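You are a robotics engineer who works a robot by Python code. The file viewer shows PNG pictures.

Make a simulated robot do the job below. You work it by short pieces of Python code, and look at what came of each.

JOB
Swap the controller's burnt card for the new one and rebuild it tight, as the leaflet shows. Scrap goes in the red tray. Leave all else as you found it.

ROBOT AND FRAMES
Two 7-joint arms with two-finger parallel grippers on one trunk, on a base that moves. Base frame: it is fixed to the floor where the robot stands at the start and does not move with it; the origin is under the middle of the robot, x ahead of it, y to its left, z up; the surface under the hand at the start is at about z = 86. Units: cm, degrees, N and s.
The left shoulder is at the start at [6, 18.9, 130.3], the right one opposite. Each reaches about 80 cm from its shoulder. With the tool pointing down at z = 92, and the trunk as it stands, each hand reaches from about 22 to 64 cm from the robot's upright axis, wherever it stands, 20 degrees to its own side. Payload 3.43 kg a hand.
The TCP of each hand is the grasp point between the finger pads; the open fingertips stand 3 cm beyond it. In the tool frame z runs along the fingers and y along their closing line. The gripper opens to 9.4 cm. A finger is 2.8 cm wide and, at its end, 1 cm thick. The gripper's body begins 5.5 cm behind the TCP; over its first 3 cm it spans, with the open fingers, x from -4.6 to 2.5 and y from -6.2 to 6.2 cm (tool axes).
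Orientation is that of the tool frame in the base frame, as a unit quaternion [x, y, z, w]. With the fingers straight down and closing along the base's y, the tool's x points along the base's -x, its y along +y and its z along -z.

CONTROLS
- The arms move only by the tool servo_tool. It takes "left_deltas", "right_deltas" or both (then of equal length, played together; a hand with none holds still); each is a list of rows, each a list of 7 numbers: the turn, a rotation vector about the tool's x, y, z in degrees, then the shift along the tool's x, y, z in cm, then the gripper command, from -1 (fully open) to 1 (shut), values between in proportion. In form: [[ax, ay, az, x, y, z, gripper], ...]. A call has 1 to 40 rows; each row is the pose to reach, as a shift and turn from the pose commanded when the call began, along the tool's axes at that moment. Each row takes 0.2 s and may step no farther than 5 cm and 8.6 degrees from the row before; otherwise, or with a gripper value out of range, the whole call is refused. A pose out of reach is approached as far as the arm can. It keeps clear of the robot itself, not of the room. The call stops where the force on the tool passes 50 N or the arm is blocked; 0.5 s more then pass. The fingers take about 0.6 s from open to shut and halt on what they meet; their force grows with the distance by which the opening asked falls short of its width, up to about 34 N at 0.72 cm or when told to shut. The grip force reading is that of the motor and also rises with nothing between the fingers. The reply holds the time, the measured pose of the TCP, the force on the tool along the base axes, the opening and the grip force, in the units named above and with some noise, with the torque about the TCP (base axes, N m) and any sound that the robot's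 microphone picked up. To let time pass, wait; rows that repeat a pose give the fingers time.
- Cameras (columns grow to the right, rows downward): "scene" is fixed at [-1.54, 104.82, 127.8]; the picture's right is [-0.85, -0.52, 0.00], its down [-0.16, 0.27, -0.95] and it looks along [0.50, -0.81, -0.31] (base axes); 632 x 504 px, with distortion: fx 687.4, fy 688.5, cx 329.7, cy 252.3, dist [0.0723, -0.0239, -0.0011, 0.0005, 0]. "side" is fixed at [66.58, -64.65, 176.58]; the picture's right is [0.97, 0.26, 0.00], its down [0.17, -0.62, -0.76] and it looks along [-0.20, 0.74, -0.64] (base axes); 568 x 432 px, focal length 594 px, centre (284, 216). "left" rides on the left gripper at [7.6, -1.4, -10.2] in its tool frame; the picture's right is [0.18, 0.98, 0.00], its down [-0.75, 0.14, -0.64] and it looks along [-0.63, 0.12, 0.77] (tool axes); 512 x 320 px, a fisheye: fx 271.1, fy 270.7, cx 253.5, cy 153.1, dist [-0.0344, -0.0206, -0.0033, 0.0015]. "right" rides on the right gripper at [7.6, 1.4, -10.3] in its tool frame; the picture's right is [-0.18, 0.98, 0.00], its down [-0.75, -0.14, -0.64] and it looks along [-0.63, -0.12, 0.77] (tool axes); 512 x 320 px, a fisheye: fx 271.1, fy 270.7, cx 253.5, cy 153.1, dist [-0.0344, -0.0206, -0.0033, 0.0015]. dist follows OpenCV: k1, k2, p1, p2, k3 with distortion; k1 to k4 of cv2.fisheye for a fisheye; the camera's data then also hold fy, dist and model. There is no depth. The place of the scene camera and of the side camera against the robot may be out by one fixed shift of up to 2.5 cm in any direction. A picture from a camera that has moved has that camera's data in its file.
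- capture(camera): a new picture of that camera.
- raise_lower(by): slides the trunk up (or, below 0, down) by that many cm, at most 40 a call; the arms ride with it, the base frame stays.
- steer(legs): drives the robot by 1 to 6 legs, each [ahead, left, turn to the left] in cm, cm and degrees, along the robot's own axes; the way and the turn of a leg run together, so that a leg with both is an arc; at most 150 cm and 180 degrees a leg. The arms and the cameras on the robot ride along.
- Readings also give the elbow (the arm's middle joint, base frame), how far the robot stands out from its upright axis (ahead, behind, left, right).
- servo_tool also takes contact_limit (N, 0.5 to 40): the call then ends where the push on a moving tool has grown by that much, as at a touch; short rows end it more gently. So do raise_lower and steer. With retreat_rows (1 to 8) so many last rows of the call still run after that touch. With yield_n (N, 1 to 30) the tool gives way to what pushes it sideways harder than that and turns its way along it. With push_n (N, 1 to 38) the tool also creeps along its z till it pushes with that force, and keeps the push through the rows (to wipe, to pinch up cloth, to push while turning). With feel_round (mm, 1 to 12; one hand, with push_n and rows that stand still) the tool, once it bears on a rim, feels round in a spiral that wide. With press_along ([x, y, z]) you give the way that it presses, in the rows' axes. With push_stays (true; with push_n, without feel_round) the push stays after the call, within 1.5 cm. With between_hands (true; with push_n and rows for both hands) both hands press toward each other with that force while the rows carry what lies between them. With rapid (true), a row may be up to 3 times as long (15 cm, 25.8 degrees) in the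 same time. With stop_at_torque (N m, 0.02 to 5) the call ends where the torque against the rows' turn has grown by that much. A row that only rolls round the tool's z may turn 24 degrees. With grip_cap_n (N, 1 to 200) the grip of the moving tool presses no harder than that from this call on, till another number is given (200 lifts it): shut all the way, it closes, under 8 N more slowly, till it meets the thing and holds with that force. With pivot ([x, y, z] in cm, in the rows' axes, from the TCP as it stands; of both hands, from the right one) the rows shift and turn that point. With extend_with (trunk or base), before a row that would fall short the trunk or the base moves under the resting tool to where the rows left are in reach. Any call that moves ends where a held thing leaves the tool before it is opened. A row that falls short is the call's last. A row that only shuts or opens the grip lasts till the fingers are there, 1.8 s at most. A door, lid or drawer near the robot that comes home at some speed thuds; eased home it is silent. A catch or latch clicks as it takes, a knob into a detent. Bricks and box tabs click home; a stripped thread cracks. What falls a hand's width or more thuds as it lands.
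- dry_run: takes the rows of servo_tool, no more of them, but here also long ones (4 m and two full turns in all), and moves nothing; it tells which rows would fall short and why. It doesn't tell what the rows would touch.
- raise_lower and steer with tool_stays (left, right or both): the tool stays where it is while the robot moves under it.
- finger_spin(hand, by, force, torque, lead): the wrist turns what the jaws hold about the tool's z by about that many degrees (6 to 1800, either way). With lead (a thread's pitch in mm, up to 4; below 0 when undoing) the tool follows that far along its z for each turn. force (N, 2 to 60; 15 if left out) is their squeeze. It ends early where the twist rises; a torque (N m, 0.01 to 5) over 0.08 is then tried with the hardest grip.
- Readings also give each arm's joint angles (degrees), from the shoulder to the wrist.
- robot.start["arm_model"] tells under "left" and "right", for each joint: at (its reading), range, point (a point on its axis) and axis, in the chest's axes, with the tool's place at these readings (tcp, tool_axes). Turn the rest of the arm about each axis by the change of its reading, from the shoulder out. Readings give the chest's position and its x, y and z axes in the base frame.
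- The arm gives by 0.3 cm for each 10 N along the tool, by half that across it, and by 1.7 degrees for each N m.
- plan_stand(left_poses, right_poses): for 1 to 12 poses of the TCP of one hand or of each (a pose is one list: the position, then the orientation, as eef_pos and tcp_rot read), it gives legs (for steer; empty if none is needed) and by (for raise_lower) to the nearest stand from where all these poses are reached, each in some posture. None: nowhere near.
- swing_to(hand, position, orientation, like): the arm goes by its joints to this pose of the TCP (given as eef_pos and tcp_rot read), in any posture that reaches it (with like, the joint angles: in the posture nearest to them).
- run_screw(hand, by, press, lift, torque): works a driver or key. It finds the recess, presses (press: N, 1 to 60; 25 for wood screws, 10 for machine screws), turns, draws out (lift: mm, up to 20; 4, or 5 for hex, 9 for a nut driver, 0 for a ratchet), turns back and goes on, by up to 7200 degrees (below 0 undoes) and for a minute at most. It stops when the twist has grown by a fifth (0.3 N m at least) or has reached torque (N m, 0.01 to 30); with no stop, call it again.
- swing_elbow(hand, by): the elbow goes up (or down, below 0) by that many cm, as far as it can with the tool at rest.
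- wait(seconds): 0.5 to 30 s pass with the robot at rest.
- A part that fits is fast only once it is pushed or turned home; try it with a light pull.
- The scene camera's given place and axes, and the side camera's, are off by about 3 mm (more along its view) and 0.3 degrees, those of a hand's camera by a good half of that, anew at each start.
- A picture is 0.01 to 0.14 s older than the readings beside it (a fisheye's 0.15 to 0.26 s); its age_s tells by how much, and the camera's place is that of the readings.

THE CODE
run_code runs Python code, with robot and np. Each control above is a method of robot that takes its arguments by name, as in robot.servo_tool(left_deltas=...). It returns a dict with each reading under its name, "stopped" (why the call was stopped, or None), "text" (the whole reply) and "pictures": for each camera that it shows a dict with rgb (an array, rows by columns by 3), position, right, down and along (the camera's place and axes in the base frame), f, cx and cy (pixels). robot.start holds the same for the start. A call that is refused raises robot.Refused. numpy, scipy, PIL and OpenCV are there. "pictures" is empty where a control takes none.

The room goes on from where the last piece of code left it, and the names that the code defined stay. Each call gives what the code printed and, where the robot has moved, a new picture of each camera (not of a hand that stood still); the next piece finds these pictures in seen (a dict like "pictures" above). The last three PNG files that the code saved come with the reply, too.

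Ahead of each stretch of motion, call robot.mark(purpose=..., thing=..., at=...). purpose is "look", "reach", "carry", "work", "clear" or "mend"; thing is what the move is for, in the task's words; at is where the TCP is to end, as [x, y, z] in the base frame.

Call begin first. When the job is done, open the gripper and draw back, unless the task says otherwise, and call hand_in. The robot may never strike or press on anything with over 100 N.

Request:
begin()

```text
The code runs in /workdir/runs/start0.
clock: 0.0
left_eef_pos: [17.34, 52.9, 115.13]
left_tcp_rot: [0.0, 1.0, -0.001, 0.0]
left_ft_force: [-0.1, 0.0, -0.5]
left_moment: [-0.01, -0.01, 0.0]
left_grip_width: 9.43
left_finger_force: 0.0
left_joint angles: [71.6, 16.2, 22.4, 105.7, 0.0, 35.6, -71.6]
left_elbow: [11.35, 35.06, 155.82]
right_eef_pos: [34.64, 5.15, 117.88]
right_tcp_rot: [0.0, 1.0, -0.001, 0.0]
right_ft_force: [-0.3, 0.0, 0.2]
right_moment: [0.0, -0.01, 0.01]
right_grip_width: 9.4
right_finger_force: 0.1
right_joint angles: [-39.8, 19.5, 13.2, 106.3, 0.0, 40.9, 39.7]
right_elbow: [19.04, -7.9, 156.61]
trunk travel left (down, up): [-87.5, 11.5]
robot x, y, heading: [-0.18, 0.08, -0.1]
stands out: [40.1, 23.0, 59.1, 27.9]
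chest position: [-0.07, 0.11, 130.29]
chest axes: [[1.0, 0.0, -0.0006], [0.0, 1.0, -0.0016], [0.0006, 0.0016, 1.0]]
at 0 s; pictures: scene, right, left, side
```

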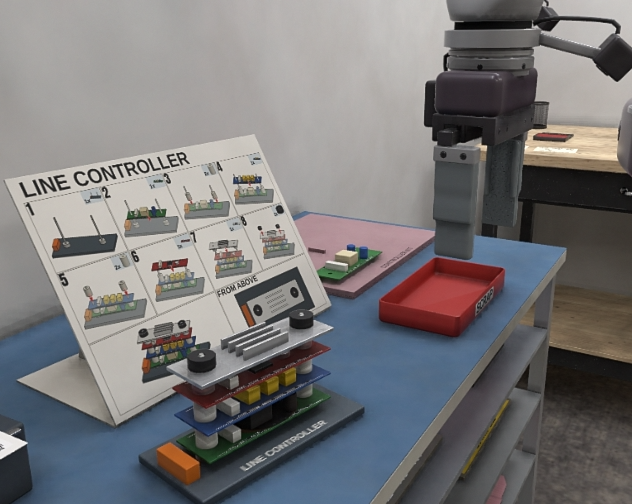

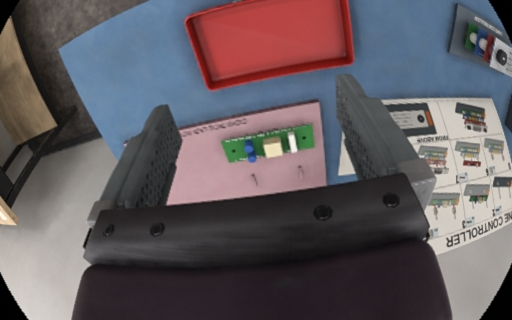

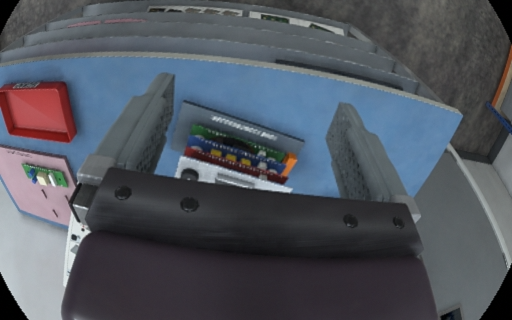

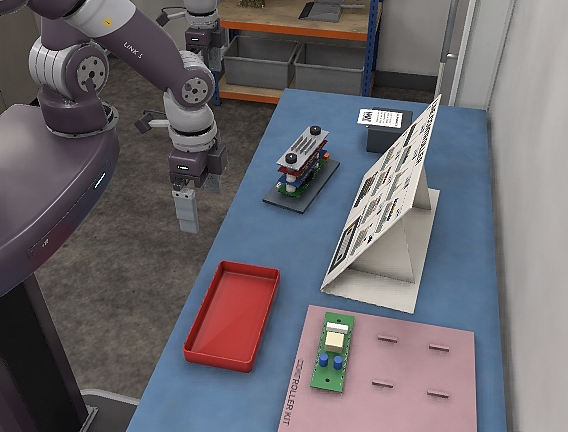

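```python
from PIL import Image
import cv2
print(robot.start.keys())
P=robot.start['pictures']
for k,v in P.items():
    print(k,{a:b for a,b in v.items() if a!='rgb'})
def crop(p,box,s,name):
    im=Image.fromarray(p['rgb'] if isinstance(p,dict) else p).crop(box)
    im=im.resize((int(im.width*s),int(im.height*s)),Image.LANCZOS); im.save(name)
crop(P['scene'],(0,120,340,430),4,'a.png')
crop(P['scene'],(120,290,380,504),5,'b.png')
crop(P['side'],(240,80,500,432),3,'c.png')
print(robot.start['arm_model'])
```

```text
dict_keys(['stopped', 'text', 'clock', 'left_eef_pos', 'left_tcp_rot', 'left_ft_force', 'left_moment', 'left_grip_width', 'left_finger_force', 'left_joint angles', 'left_elbow', 'right_eef_pos', 'right_tcp_rot', 'right_ft_force', 'right_moment', 'right_grip_width', 'right_finger_force', 'right_joint angles', 'right_elbow', 'trunk travel left (down, up)', 'robot x, y, heading', 'stands out', 'chest position', 'chest axes', 'pictures', 'arm_model'])
scene {'position': array([ -1.54, 104.82, 127.8 ]), 'right': array([-0.8521, -0.5235,  0.    ]), 'down': array([-0.1639,  0.2667, -0.9497]), 'along': array([ 0.4972, -0.8092, -0.313 ]), 'f': 687.4, 'cx': 329.7, 'cy': 252.3, 'fy': 688.5, 'dist': array([ 0.0723, -0.0239, -0.0011,  0.0005,  0.    ]), 'model': 'radial', 'age_s': 0.043}
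right {'position': array([ 26.97,   6.62, 128.14]), 'right': array([ 0.1825,  0.9832, -0.0013]), 'down': array([ 0.7537, -0.139 ,  0.6423]), 'along': array([ 0.6314, -0.1181, -0.7664]), 'f': 271.1, 'cx': 253.5, 'cy': 153.1, 'fy': 270.7, 'dist': array([-0.0344, -0.0206, -0.0033,  0.0015]), 'model': 'fisheye', 'age_s': 0.193}
left {'position': array([  9.6 ,  51.57, 125.48]), 'right': array([-0.1845,  0.9828, -0.    ]), 'down': array([0.7546, 0.1416, 0.6407]), 'along': array([ 0.6297,  0.1182, -0.7678]), 'f': 271.1, 'cx': 253.5, 'cy': 153.1, 'fy': 270.7, 'dist': array([-0.0344, -0.0206, -0.0033,  0.0015]), 'model': 'fisheye', 'age_s': 0.223}
side {'position': array([ 66.58, -64.65, 176.58]), 'right': array([0.9665, 0.2567, 0.    ]), 'down': array([ 0.1655, -0.6231, -0.7645]), 'along': array([-0.1962,  0.7389, -0.6447]), 'f': 593.5, 'cx': 284.0, 'cy': 216.0, 'age_s': 0.036}
{'left': {'at': [71.57, 16.25, 22.42, 105.68, -0.02, 35.62, -71.56], 'range': [[-129.0, 129.0], [-18.0, 155.0], [-26.0, 95.0], [2.0, 147.0], [-164.0, 164.0], [-115.0, 55.0], [-172.0, 172.0]], 'point': [[5.92, 18.69, -9.93], [5.92, 18.67, 0.07], [7.31, 22.86, 15.32], [11.3, 34.82, 25.57], [13.78, 42.29, 20.58], [17.18, 52.49, 5.65], [17.19, 52.5, -1.35]], 'axis': [[-0.0006, -0.0016, 1.0], [-0.9487, 0.3161, -0.0001], [-0.9487, 0.3161, -0.0001], [-0.9487, 0.3161, -0.0001], [-0.1848, -0.5543, 0.8115], [-0.9486, 0.3164, 0.0001], [-0.0006, -0.0023, 1.0]], 'slides': [False, False, False, False, False, False, False], 'tcp': [17.2, 52.53, -14.85], 'tool_axes': [[-1.0, 0.0001, -0.0006], [0.0001, 1.0, 0.0023], [0.0006, 0.0023, -1.0]]}, 'right': {'at': [-39.76, 19.51, 13.25, 106.33, 0.04, 40.89, 39.73], 'range': [[-129.0, 129.0], [-18.0, 155.0], [-26.0, 95.0], [2.0, 147.0], [-164.0, 164.0], [-115.0, 55.0], [-172.0,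 172.0]], 'point': [[5.92, -19.08, -9.99], [5.92, -19.1, 0.01], [9.98, -15.73, 14.99], [18.82, -8.39, 26.48], [25.2, -3.08, 22.22], [34.47, 4.65, 8.34], [34.47, 4.66, 1.34]], 'axis': [[0.0006, 0.0016, -1.0], [-0.6396, 0.7687, 0.0008], [-0.6396, 0.7687, 0.0008], [-0.6396, 0.7687, 0.0008], [0.504, 0.4201, -0.7547], [-0.6392, 0.7691, 0.0013], [0.0007, 0.0023, -1.0]], 'slides': [False, False, False, False, False, False, False], 'tcp': [34.48, 4.69, -12.16], 'tool_axes': [[-1.0, 0.0, -0.0007], [0.0, 1.0, 0.0023], [0.0007, 0.0023, -1.0]]}}
at 0 s; pictures: a.png, b.png, c.png
```

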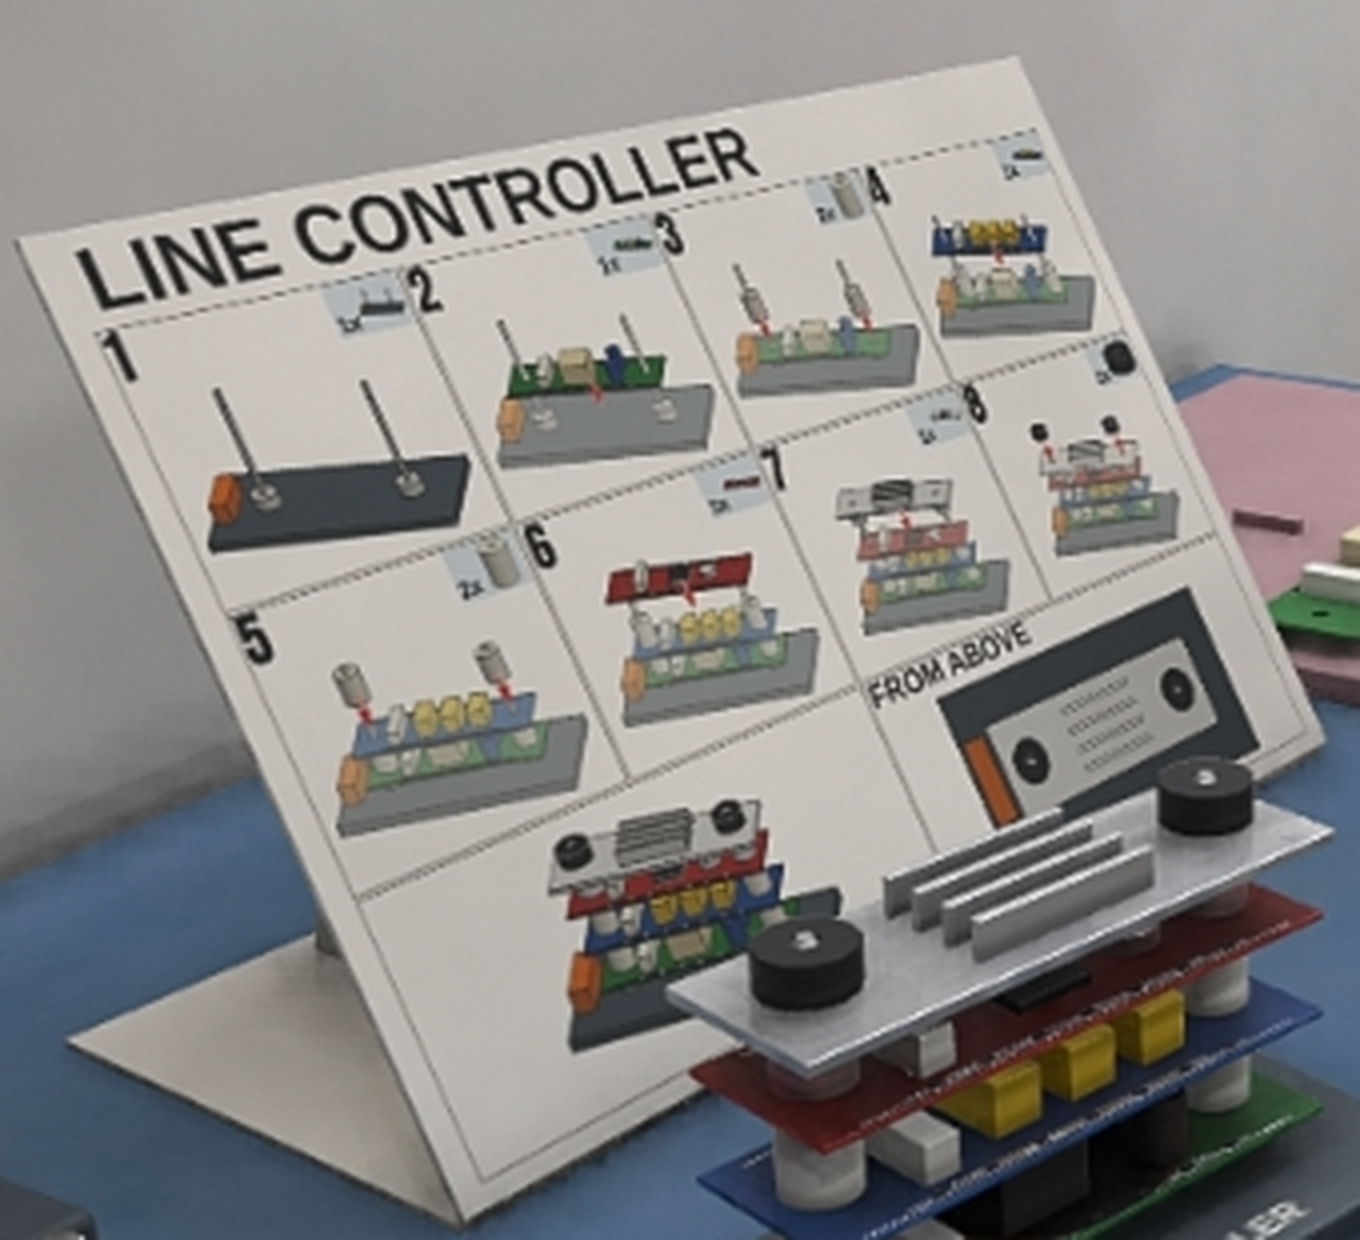

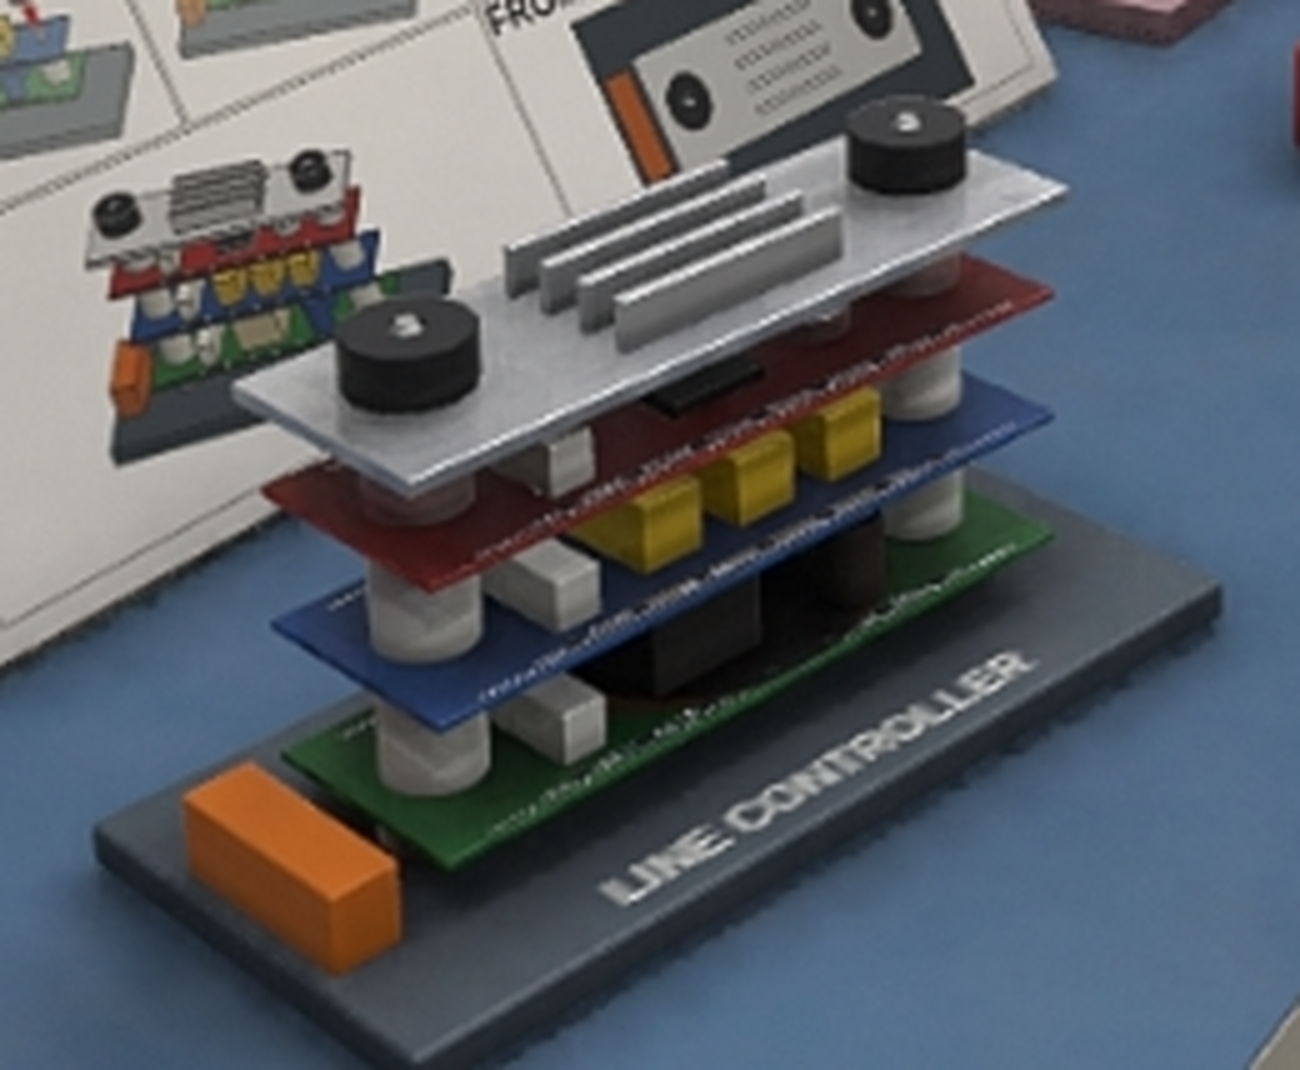

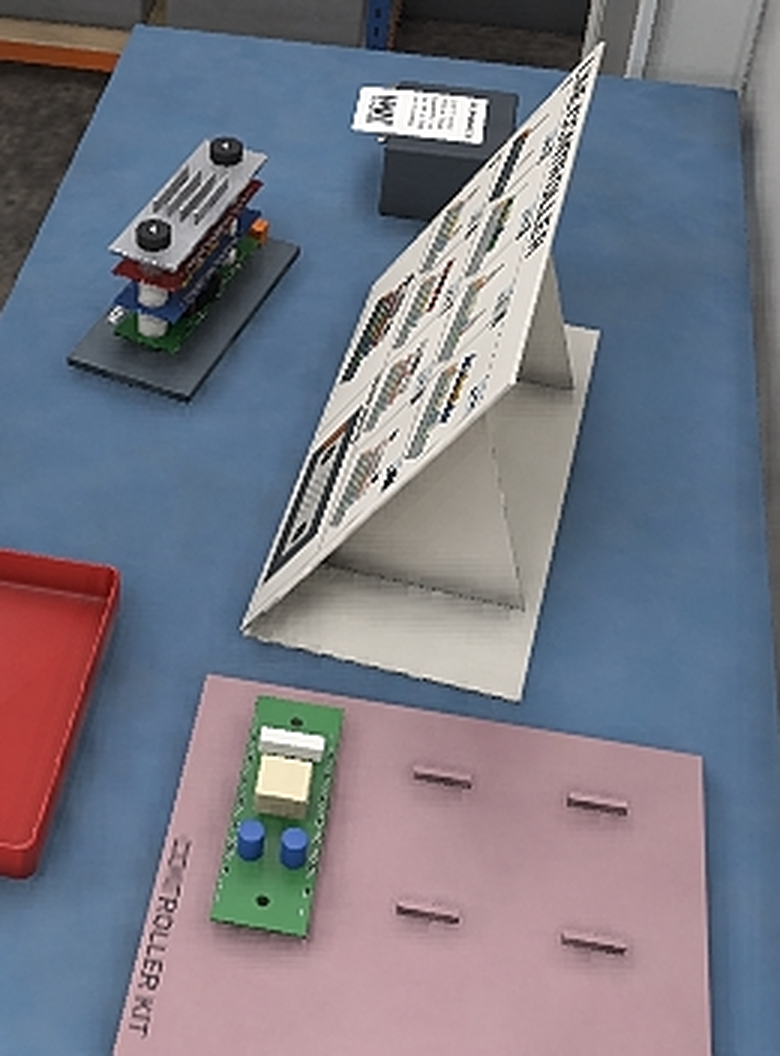

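```python
from scipy.spatial.transform import Rotation as R
from scipy.optimize import least_squares
np.set_printoptions(precision=2,suppress=True,linewidth=160)
def ray(p,uv):
    uv=np.array(uv,float).reshape(-1,1,2)
    K=np.array([[p['f'],0,p['cx']],[0,p.get('fy',p['f']),p['cy']],[0,0,1]])
    m=p.get('model')
    if m=='fisheye': n=cv2.fisheye.undistortPoints(uv,K,np.array(p['dist'],float))
    elif m=='radial': n=cv2.undistortPoints(uv,K,np.array(p['dist'],float))
    else: n=cv2.undistortPoints(uv,K,np.zeros(5))
    n=n.reshape(-1,2)
    d=n[:,:1]*p['right']+n[:,1:]*p['down']+p['along']
    return d/np.linalg.norm(d,axis=1,keepdims=True)
def proj(p,X):
    X=np.array(X,float).reshape(-1,3)-p['position']
    c=np.stack([X@p['right'],X@p['down'],X@p['along']],1)
    K=np.array([[p['f'],0,p['cx']],[0,p.get('fy',p['f']),p['cy']],[0,0,1]])
    m=p.get('model')
    if m=='fisheye':
        r=np.hypot(c[:,0],c[:,1]); th=np.arctan2(r,c[:,2]); k=p['dist']
        td=th*(1+k[0]*th**2+k[1]*th**4+k[2]*th**6+k[3]*th**8)
        return np.stack([K[0,0]*td*c[:,0]/r+K[0,2],K[1,1]*td*c[:,1]/r+K[1,2]],1)
    d=np.array(p['dist'],float) if m=='radial' else np.zeros(5)
    return cv2.projectPoints(c.reshape(-1,1,3),np.zeros(3),np.zeros(3),K,d)[0].reshape(-1,2)
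def onz(p,uv,z):
    d=ray(p,uv); t=(z-p['position'][2])/d[:,2]
    return p['position']+d*t[:,None]
def tri(obs):
    A=np.zeros((3,3));b=np.zeros(3)
    for p,uv in obs:
        d=ray(p,uv)[0]; M=np.eye(3)-np.outer(d,d); A+=M; b+=M@p['position']
    X=np.linalg.solve(A,b)
    return X,[np.round(proj(p,X)[0]-uv,1) for p,uv in obs]
def avg(cam,n=6):
    ps=[robot.capture(camera=cam)['pictures'][cam] for i in range(n)]
    q=dict(ps[-1]); q['rgb']=np.mean([x['rgb'] for x in ps],0).round().astype(np.uint8)
    q['position']=np.mean([x['position'] for x in ps],0)
    return q
def zoom(p,box,s,name,pts=None,grid=10):
    from PIL import ImageDraw
    im=Image.fromarray(p['rgb']).crop(box)
    im=im.resize((int(im.width*s),int(im.height*s)),Image.BICUBIC)
    d=ImageDraw.Draw(im)
    if grid:
        for u in range((box[0]//grid+1)*grid,box[2],grid):
            x=(u-box[0]+.5)*s; d.line([x,0,x,8],fill=(255,255,0)); 
            if (u//grid)%2==0:d.text((x-8,9),str(u),fill=(255,255,0))
        for v in range((box[1]//grid+1)*grid,box[3],grid):
            y=(v-box[1]+.5)*s; d.line([0,y,8,y],fill=(255,255,0)); 
            if (v//grid)%2==0:d.text((10,y-5),str(v),fill=(255,255,0))
    if pts is not None:
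        for u,v in pts:
            x=(u-box[0]+.5)*s;y=(v-box[1]+.5)*s
            d.ellipse([x-2,y-2,x+2,y+2],fill=(255,0,255))
    im.save(name)
A0={c:avg(c) for c in ['scene','side','left','right']}
zoom(A0['side'],(255,100,420,220),8,'a.png')
zoom(A0['right'],(160,80,512,260),4,'b.png')
zoom(A0['left'],(160,80,330,210),8,'c.png')
```

```text
at 0 s; pictures: a.png, b.png, c.png
```

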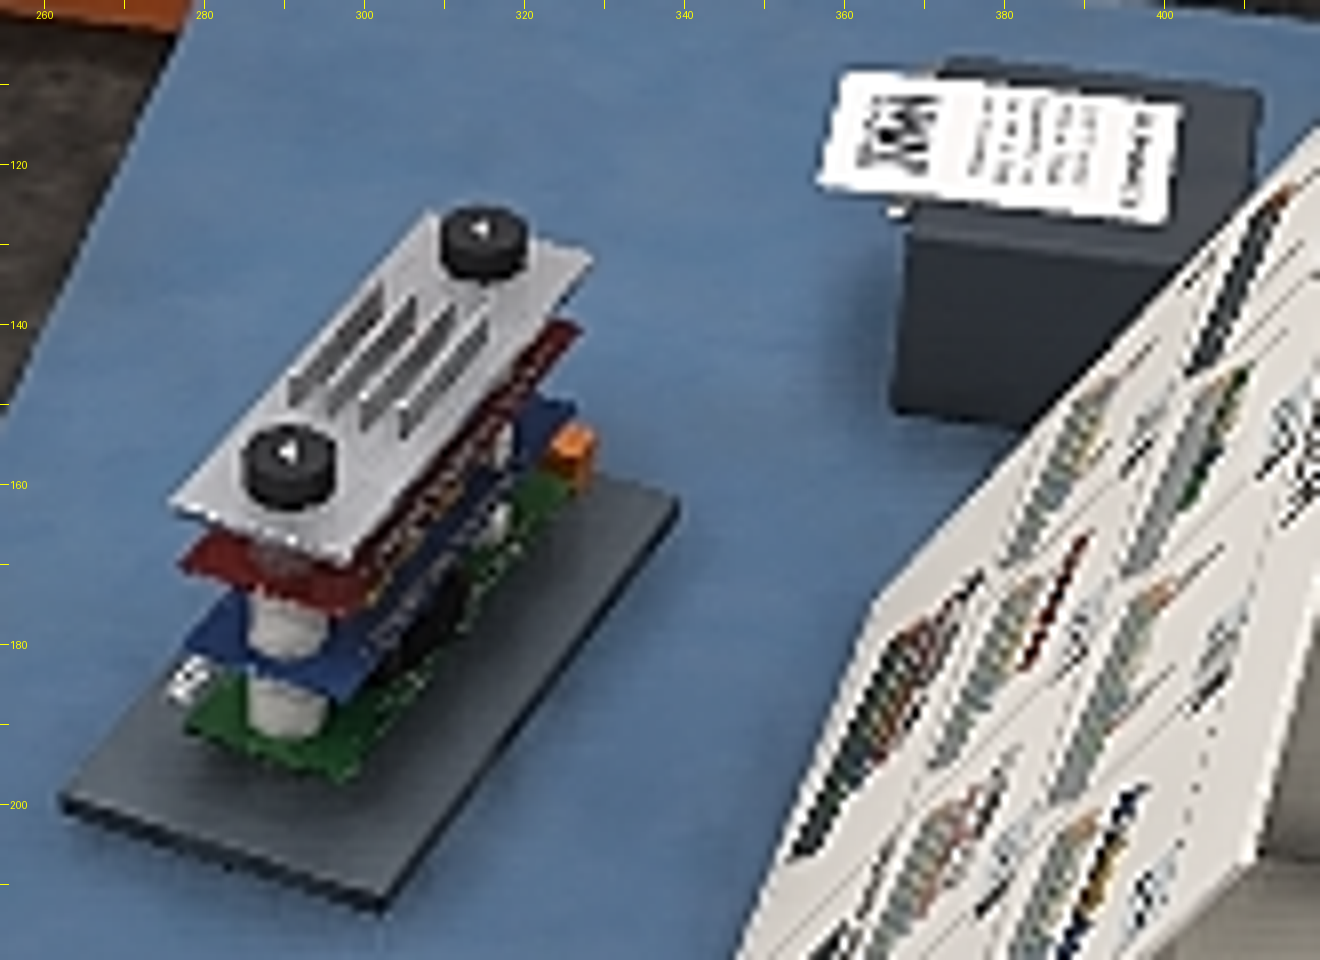

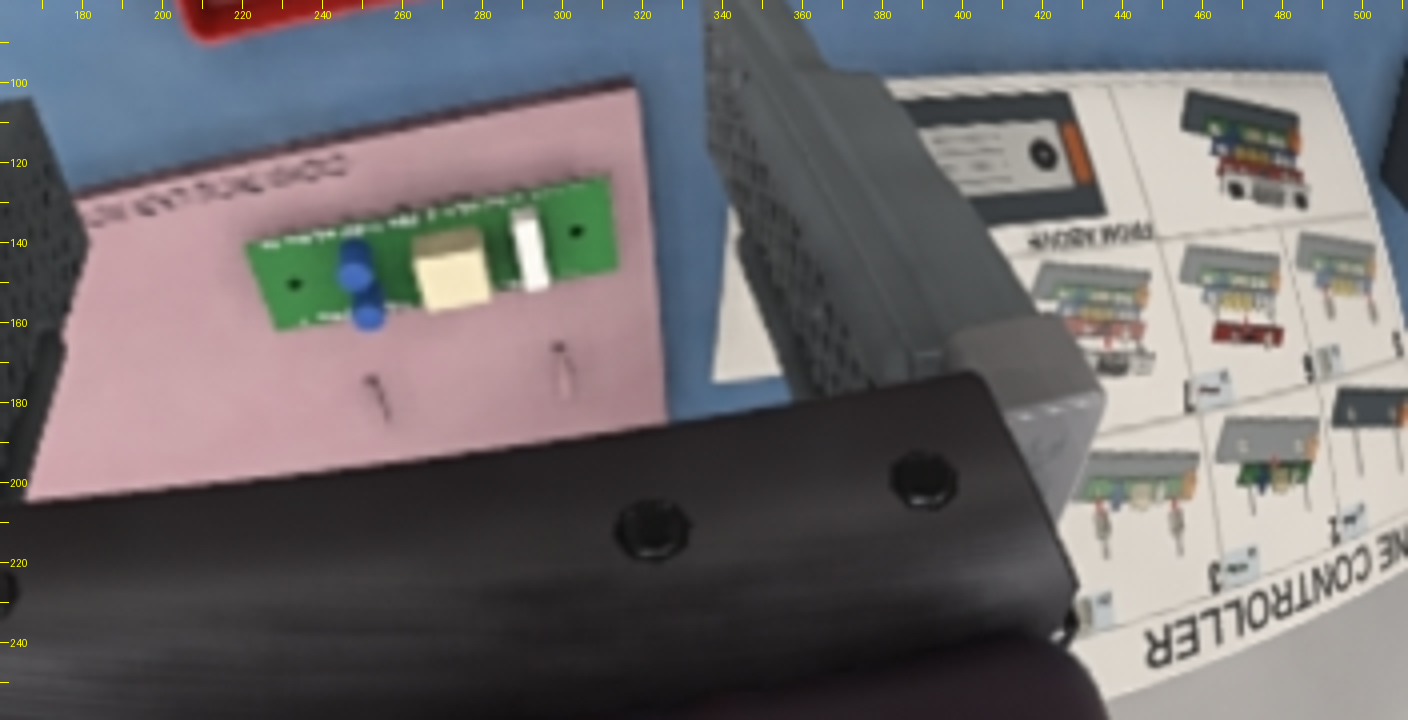

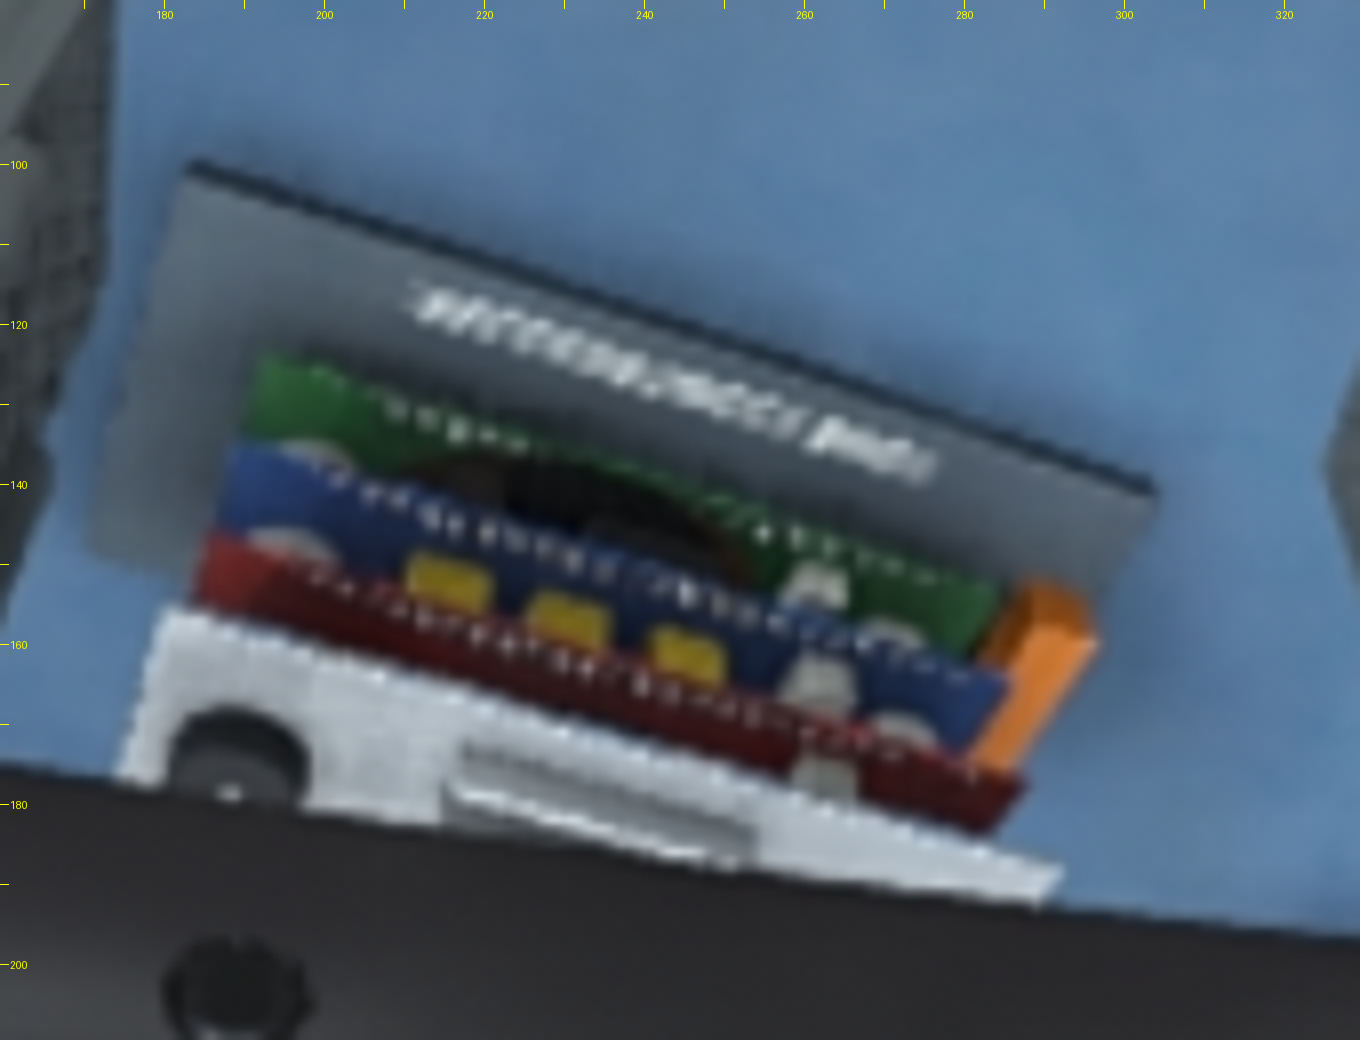

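```python
zoom(A0['scene'],(130,300,370,504),6,'a.png')
zoom(A0['right'],(430,0,512,100),10,'b.png')
zoom(A0['side'],(170,240,490,432),4,'c.png')
```

```text
at 0 s; pictures: a.png, b.png, c.png
```

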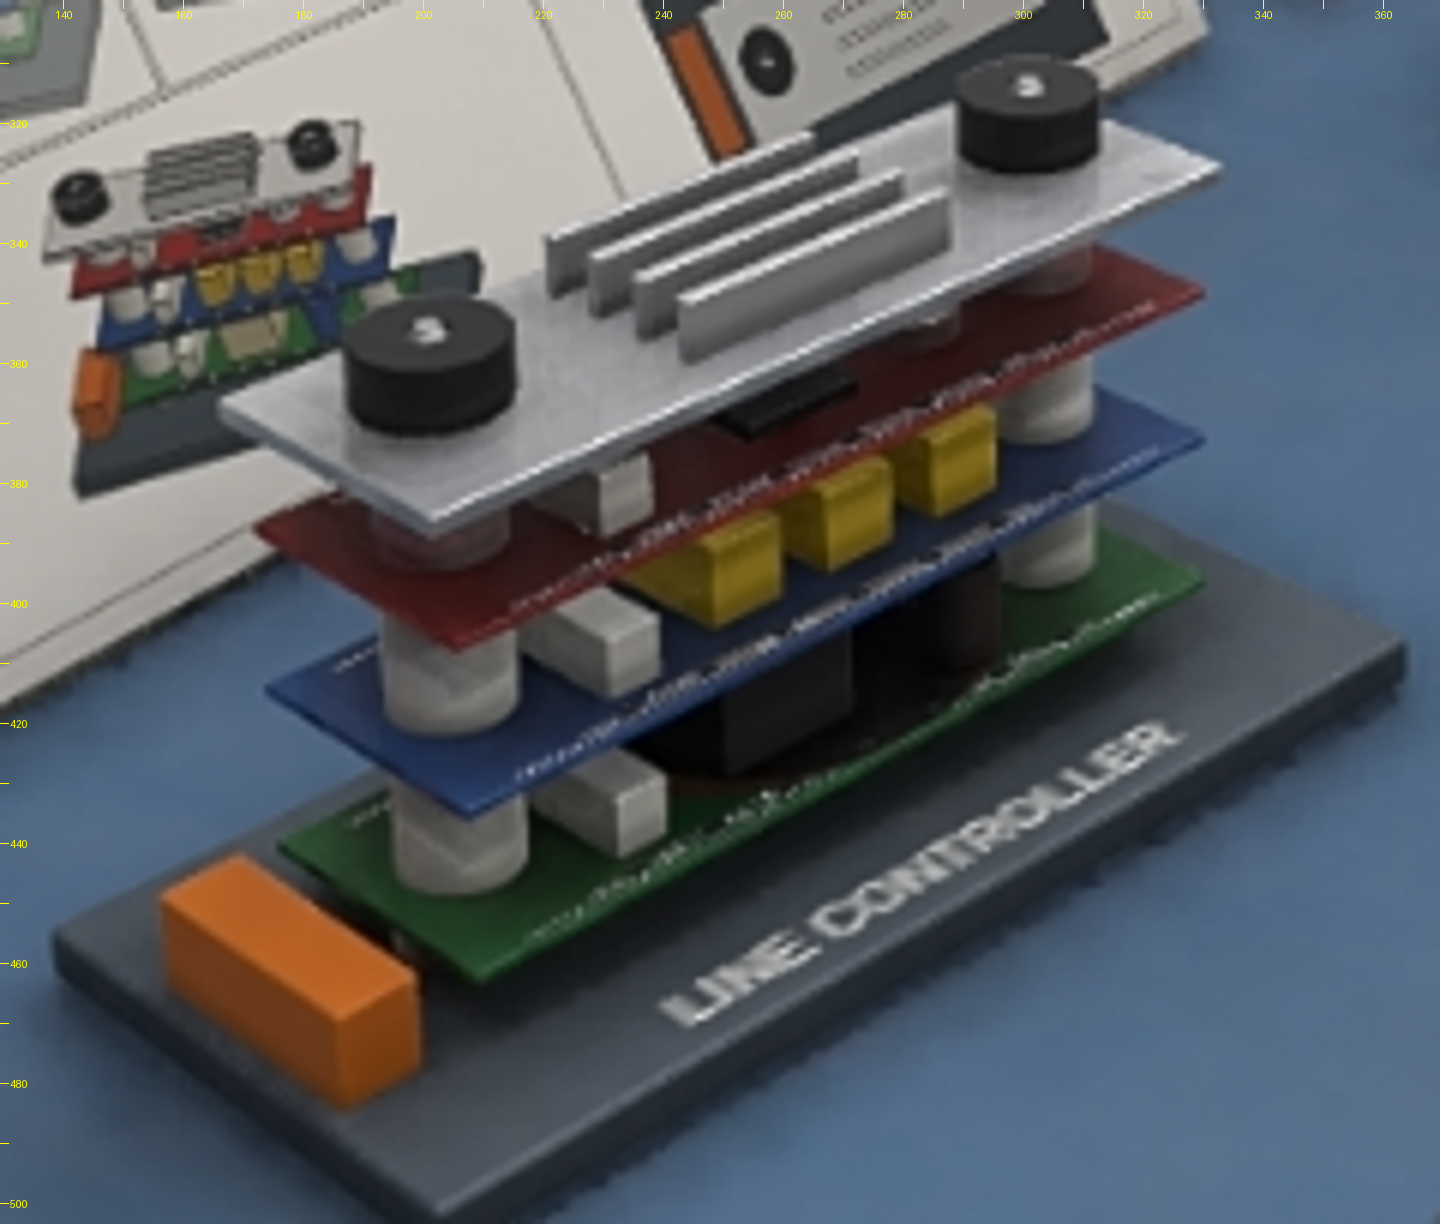

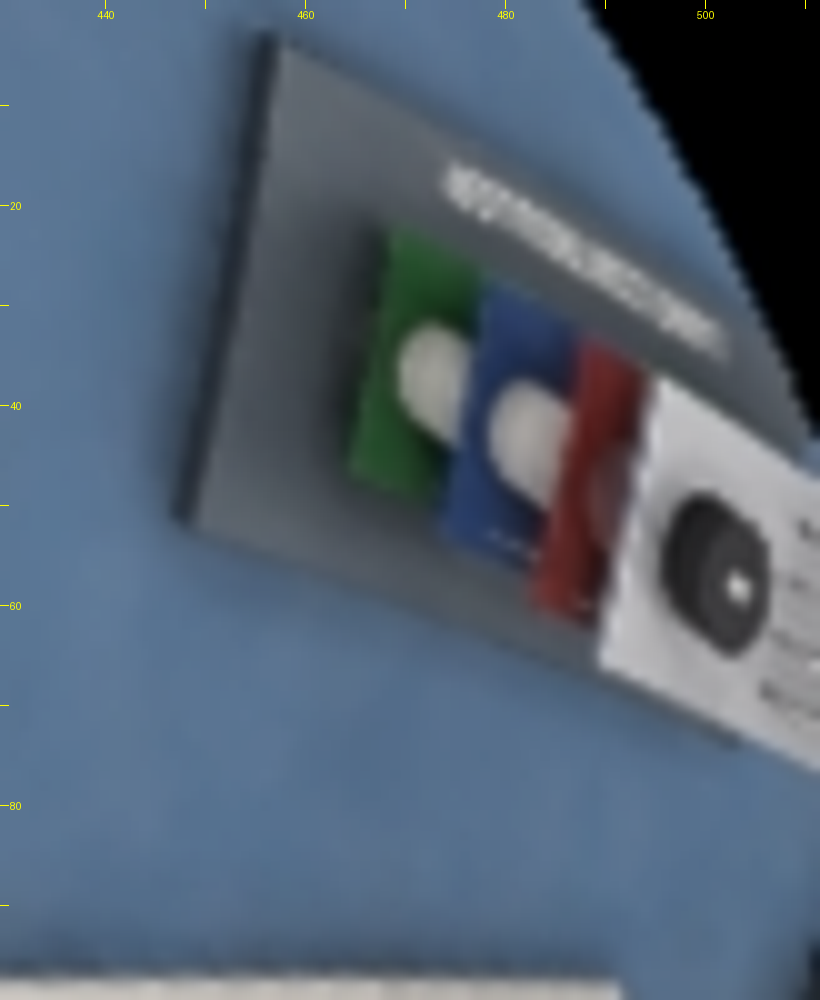

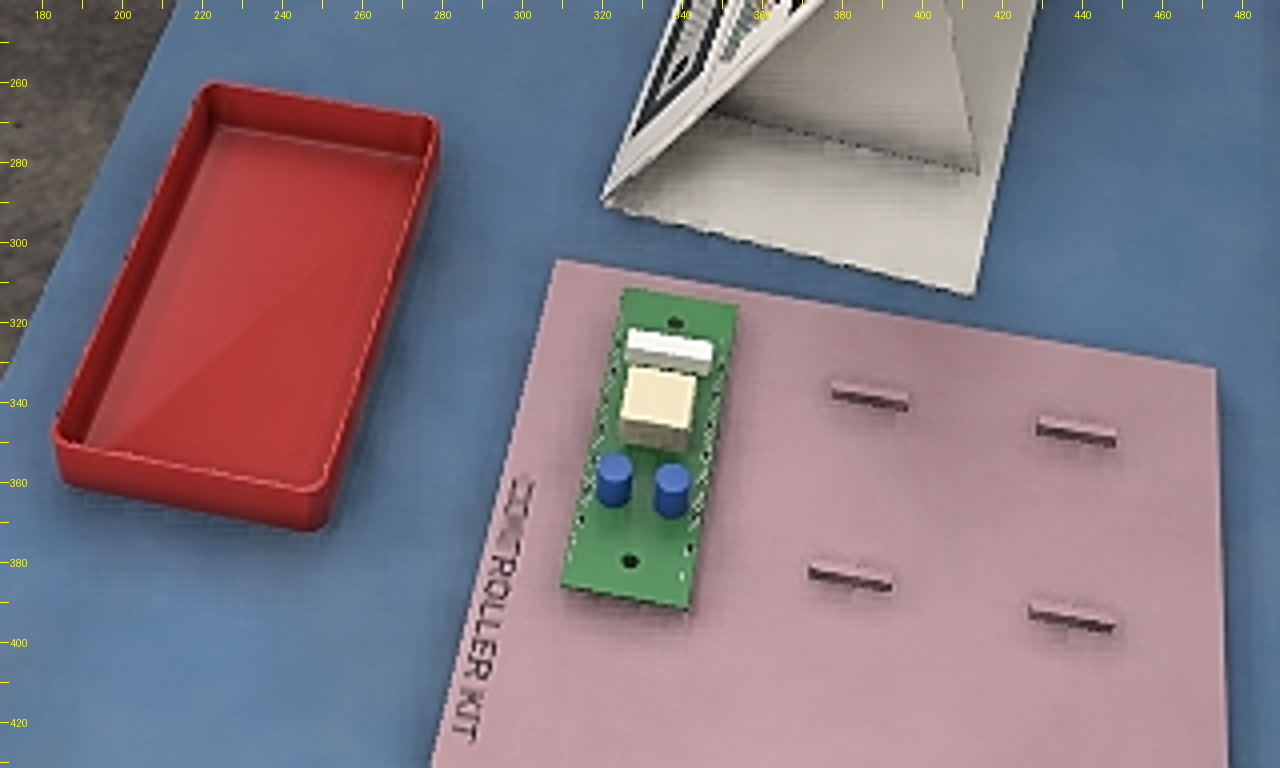

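```python
zoom(A0['scene'],(280,200,520,345),6,'a.png')
zoom(A0['left'],(0,70,130,240),7,'b.png')
zoom(A0['scene'],(100,140,300,310),7,'c.png',grid=0)
```

```text
at 0 s; pictures: a.png, b.png, c.png
```

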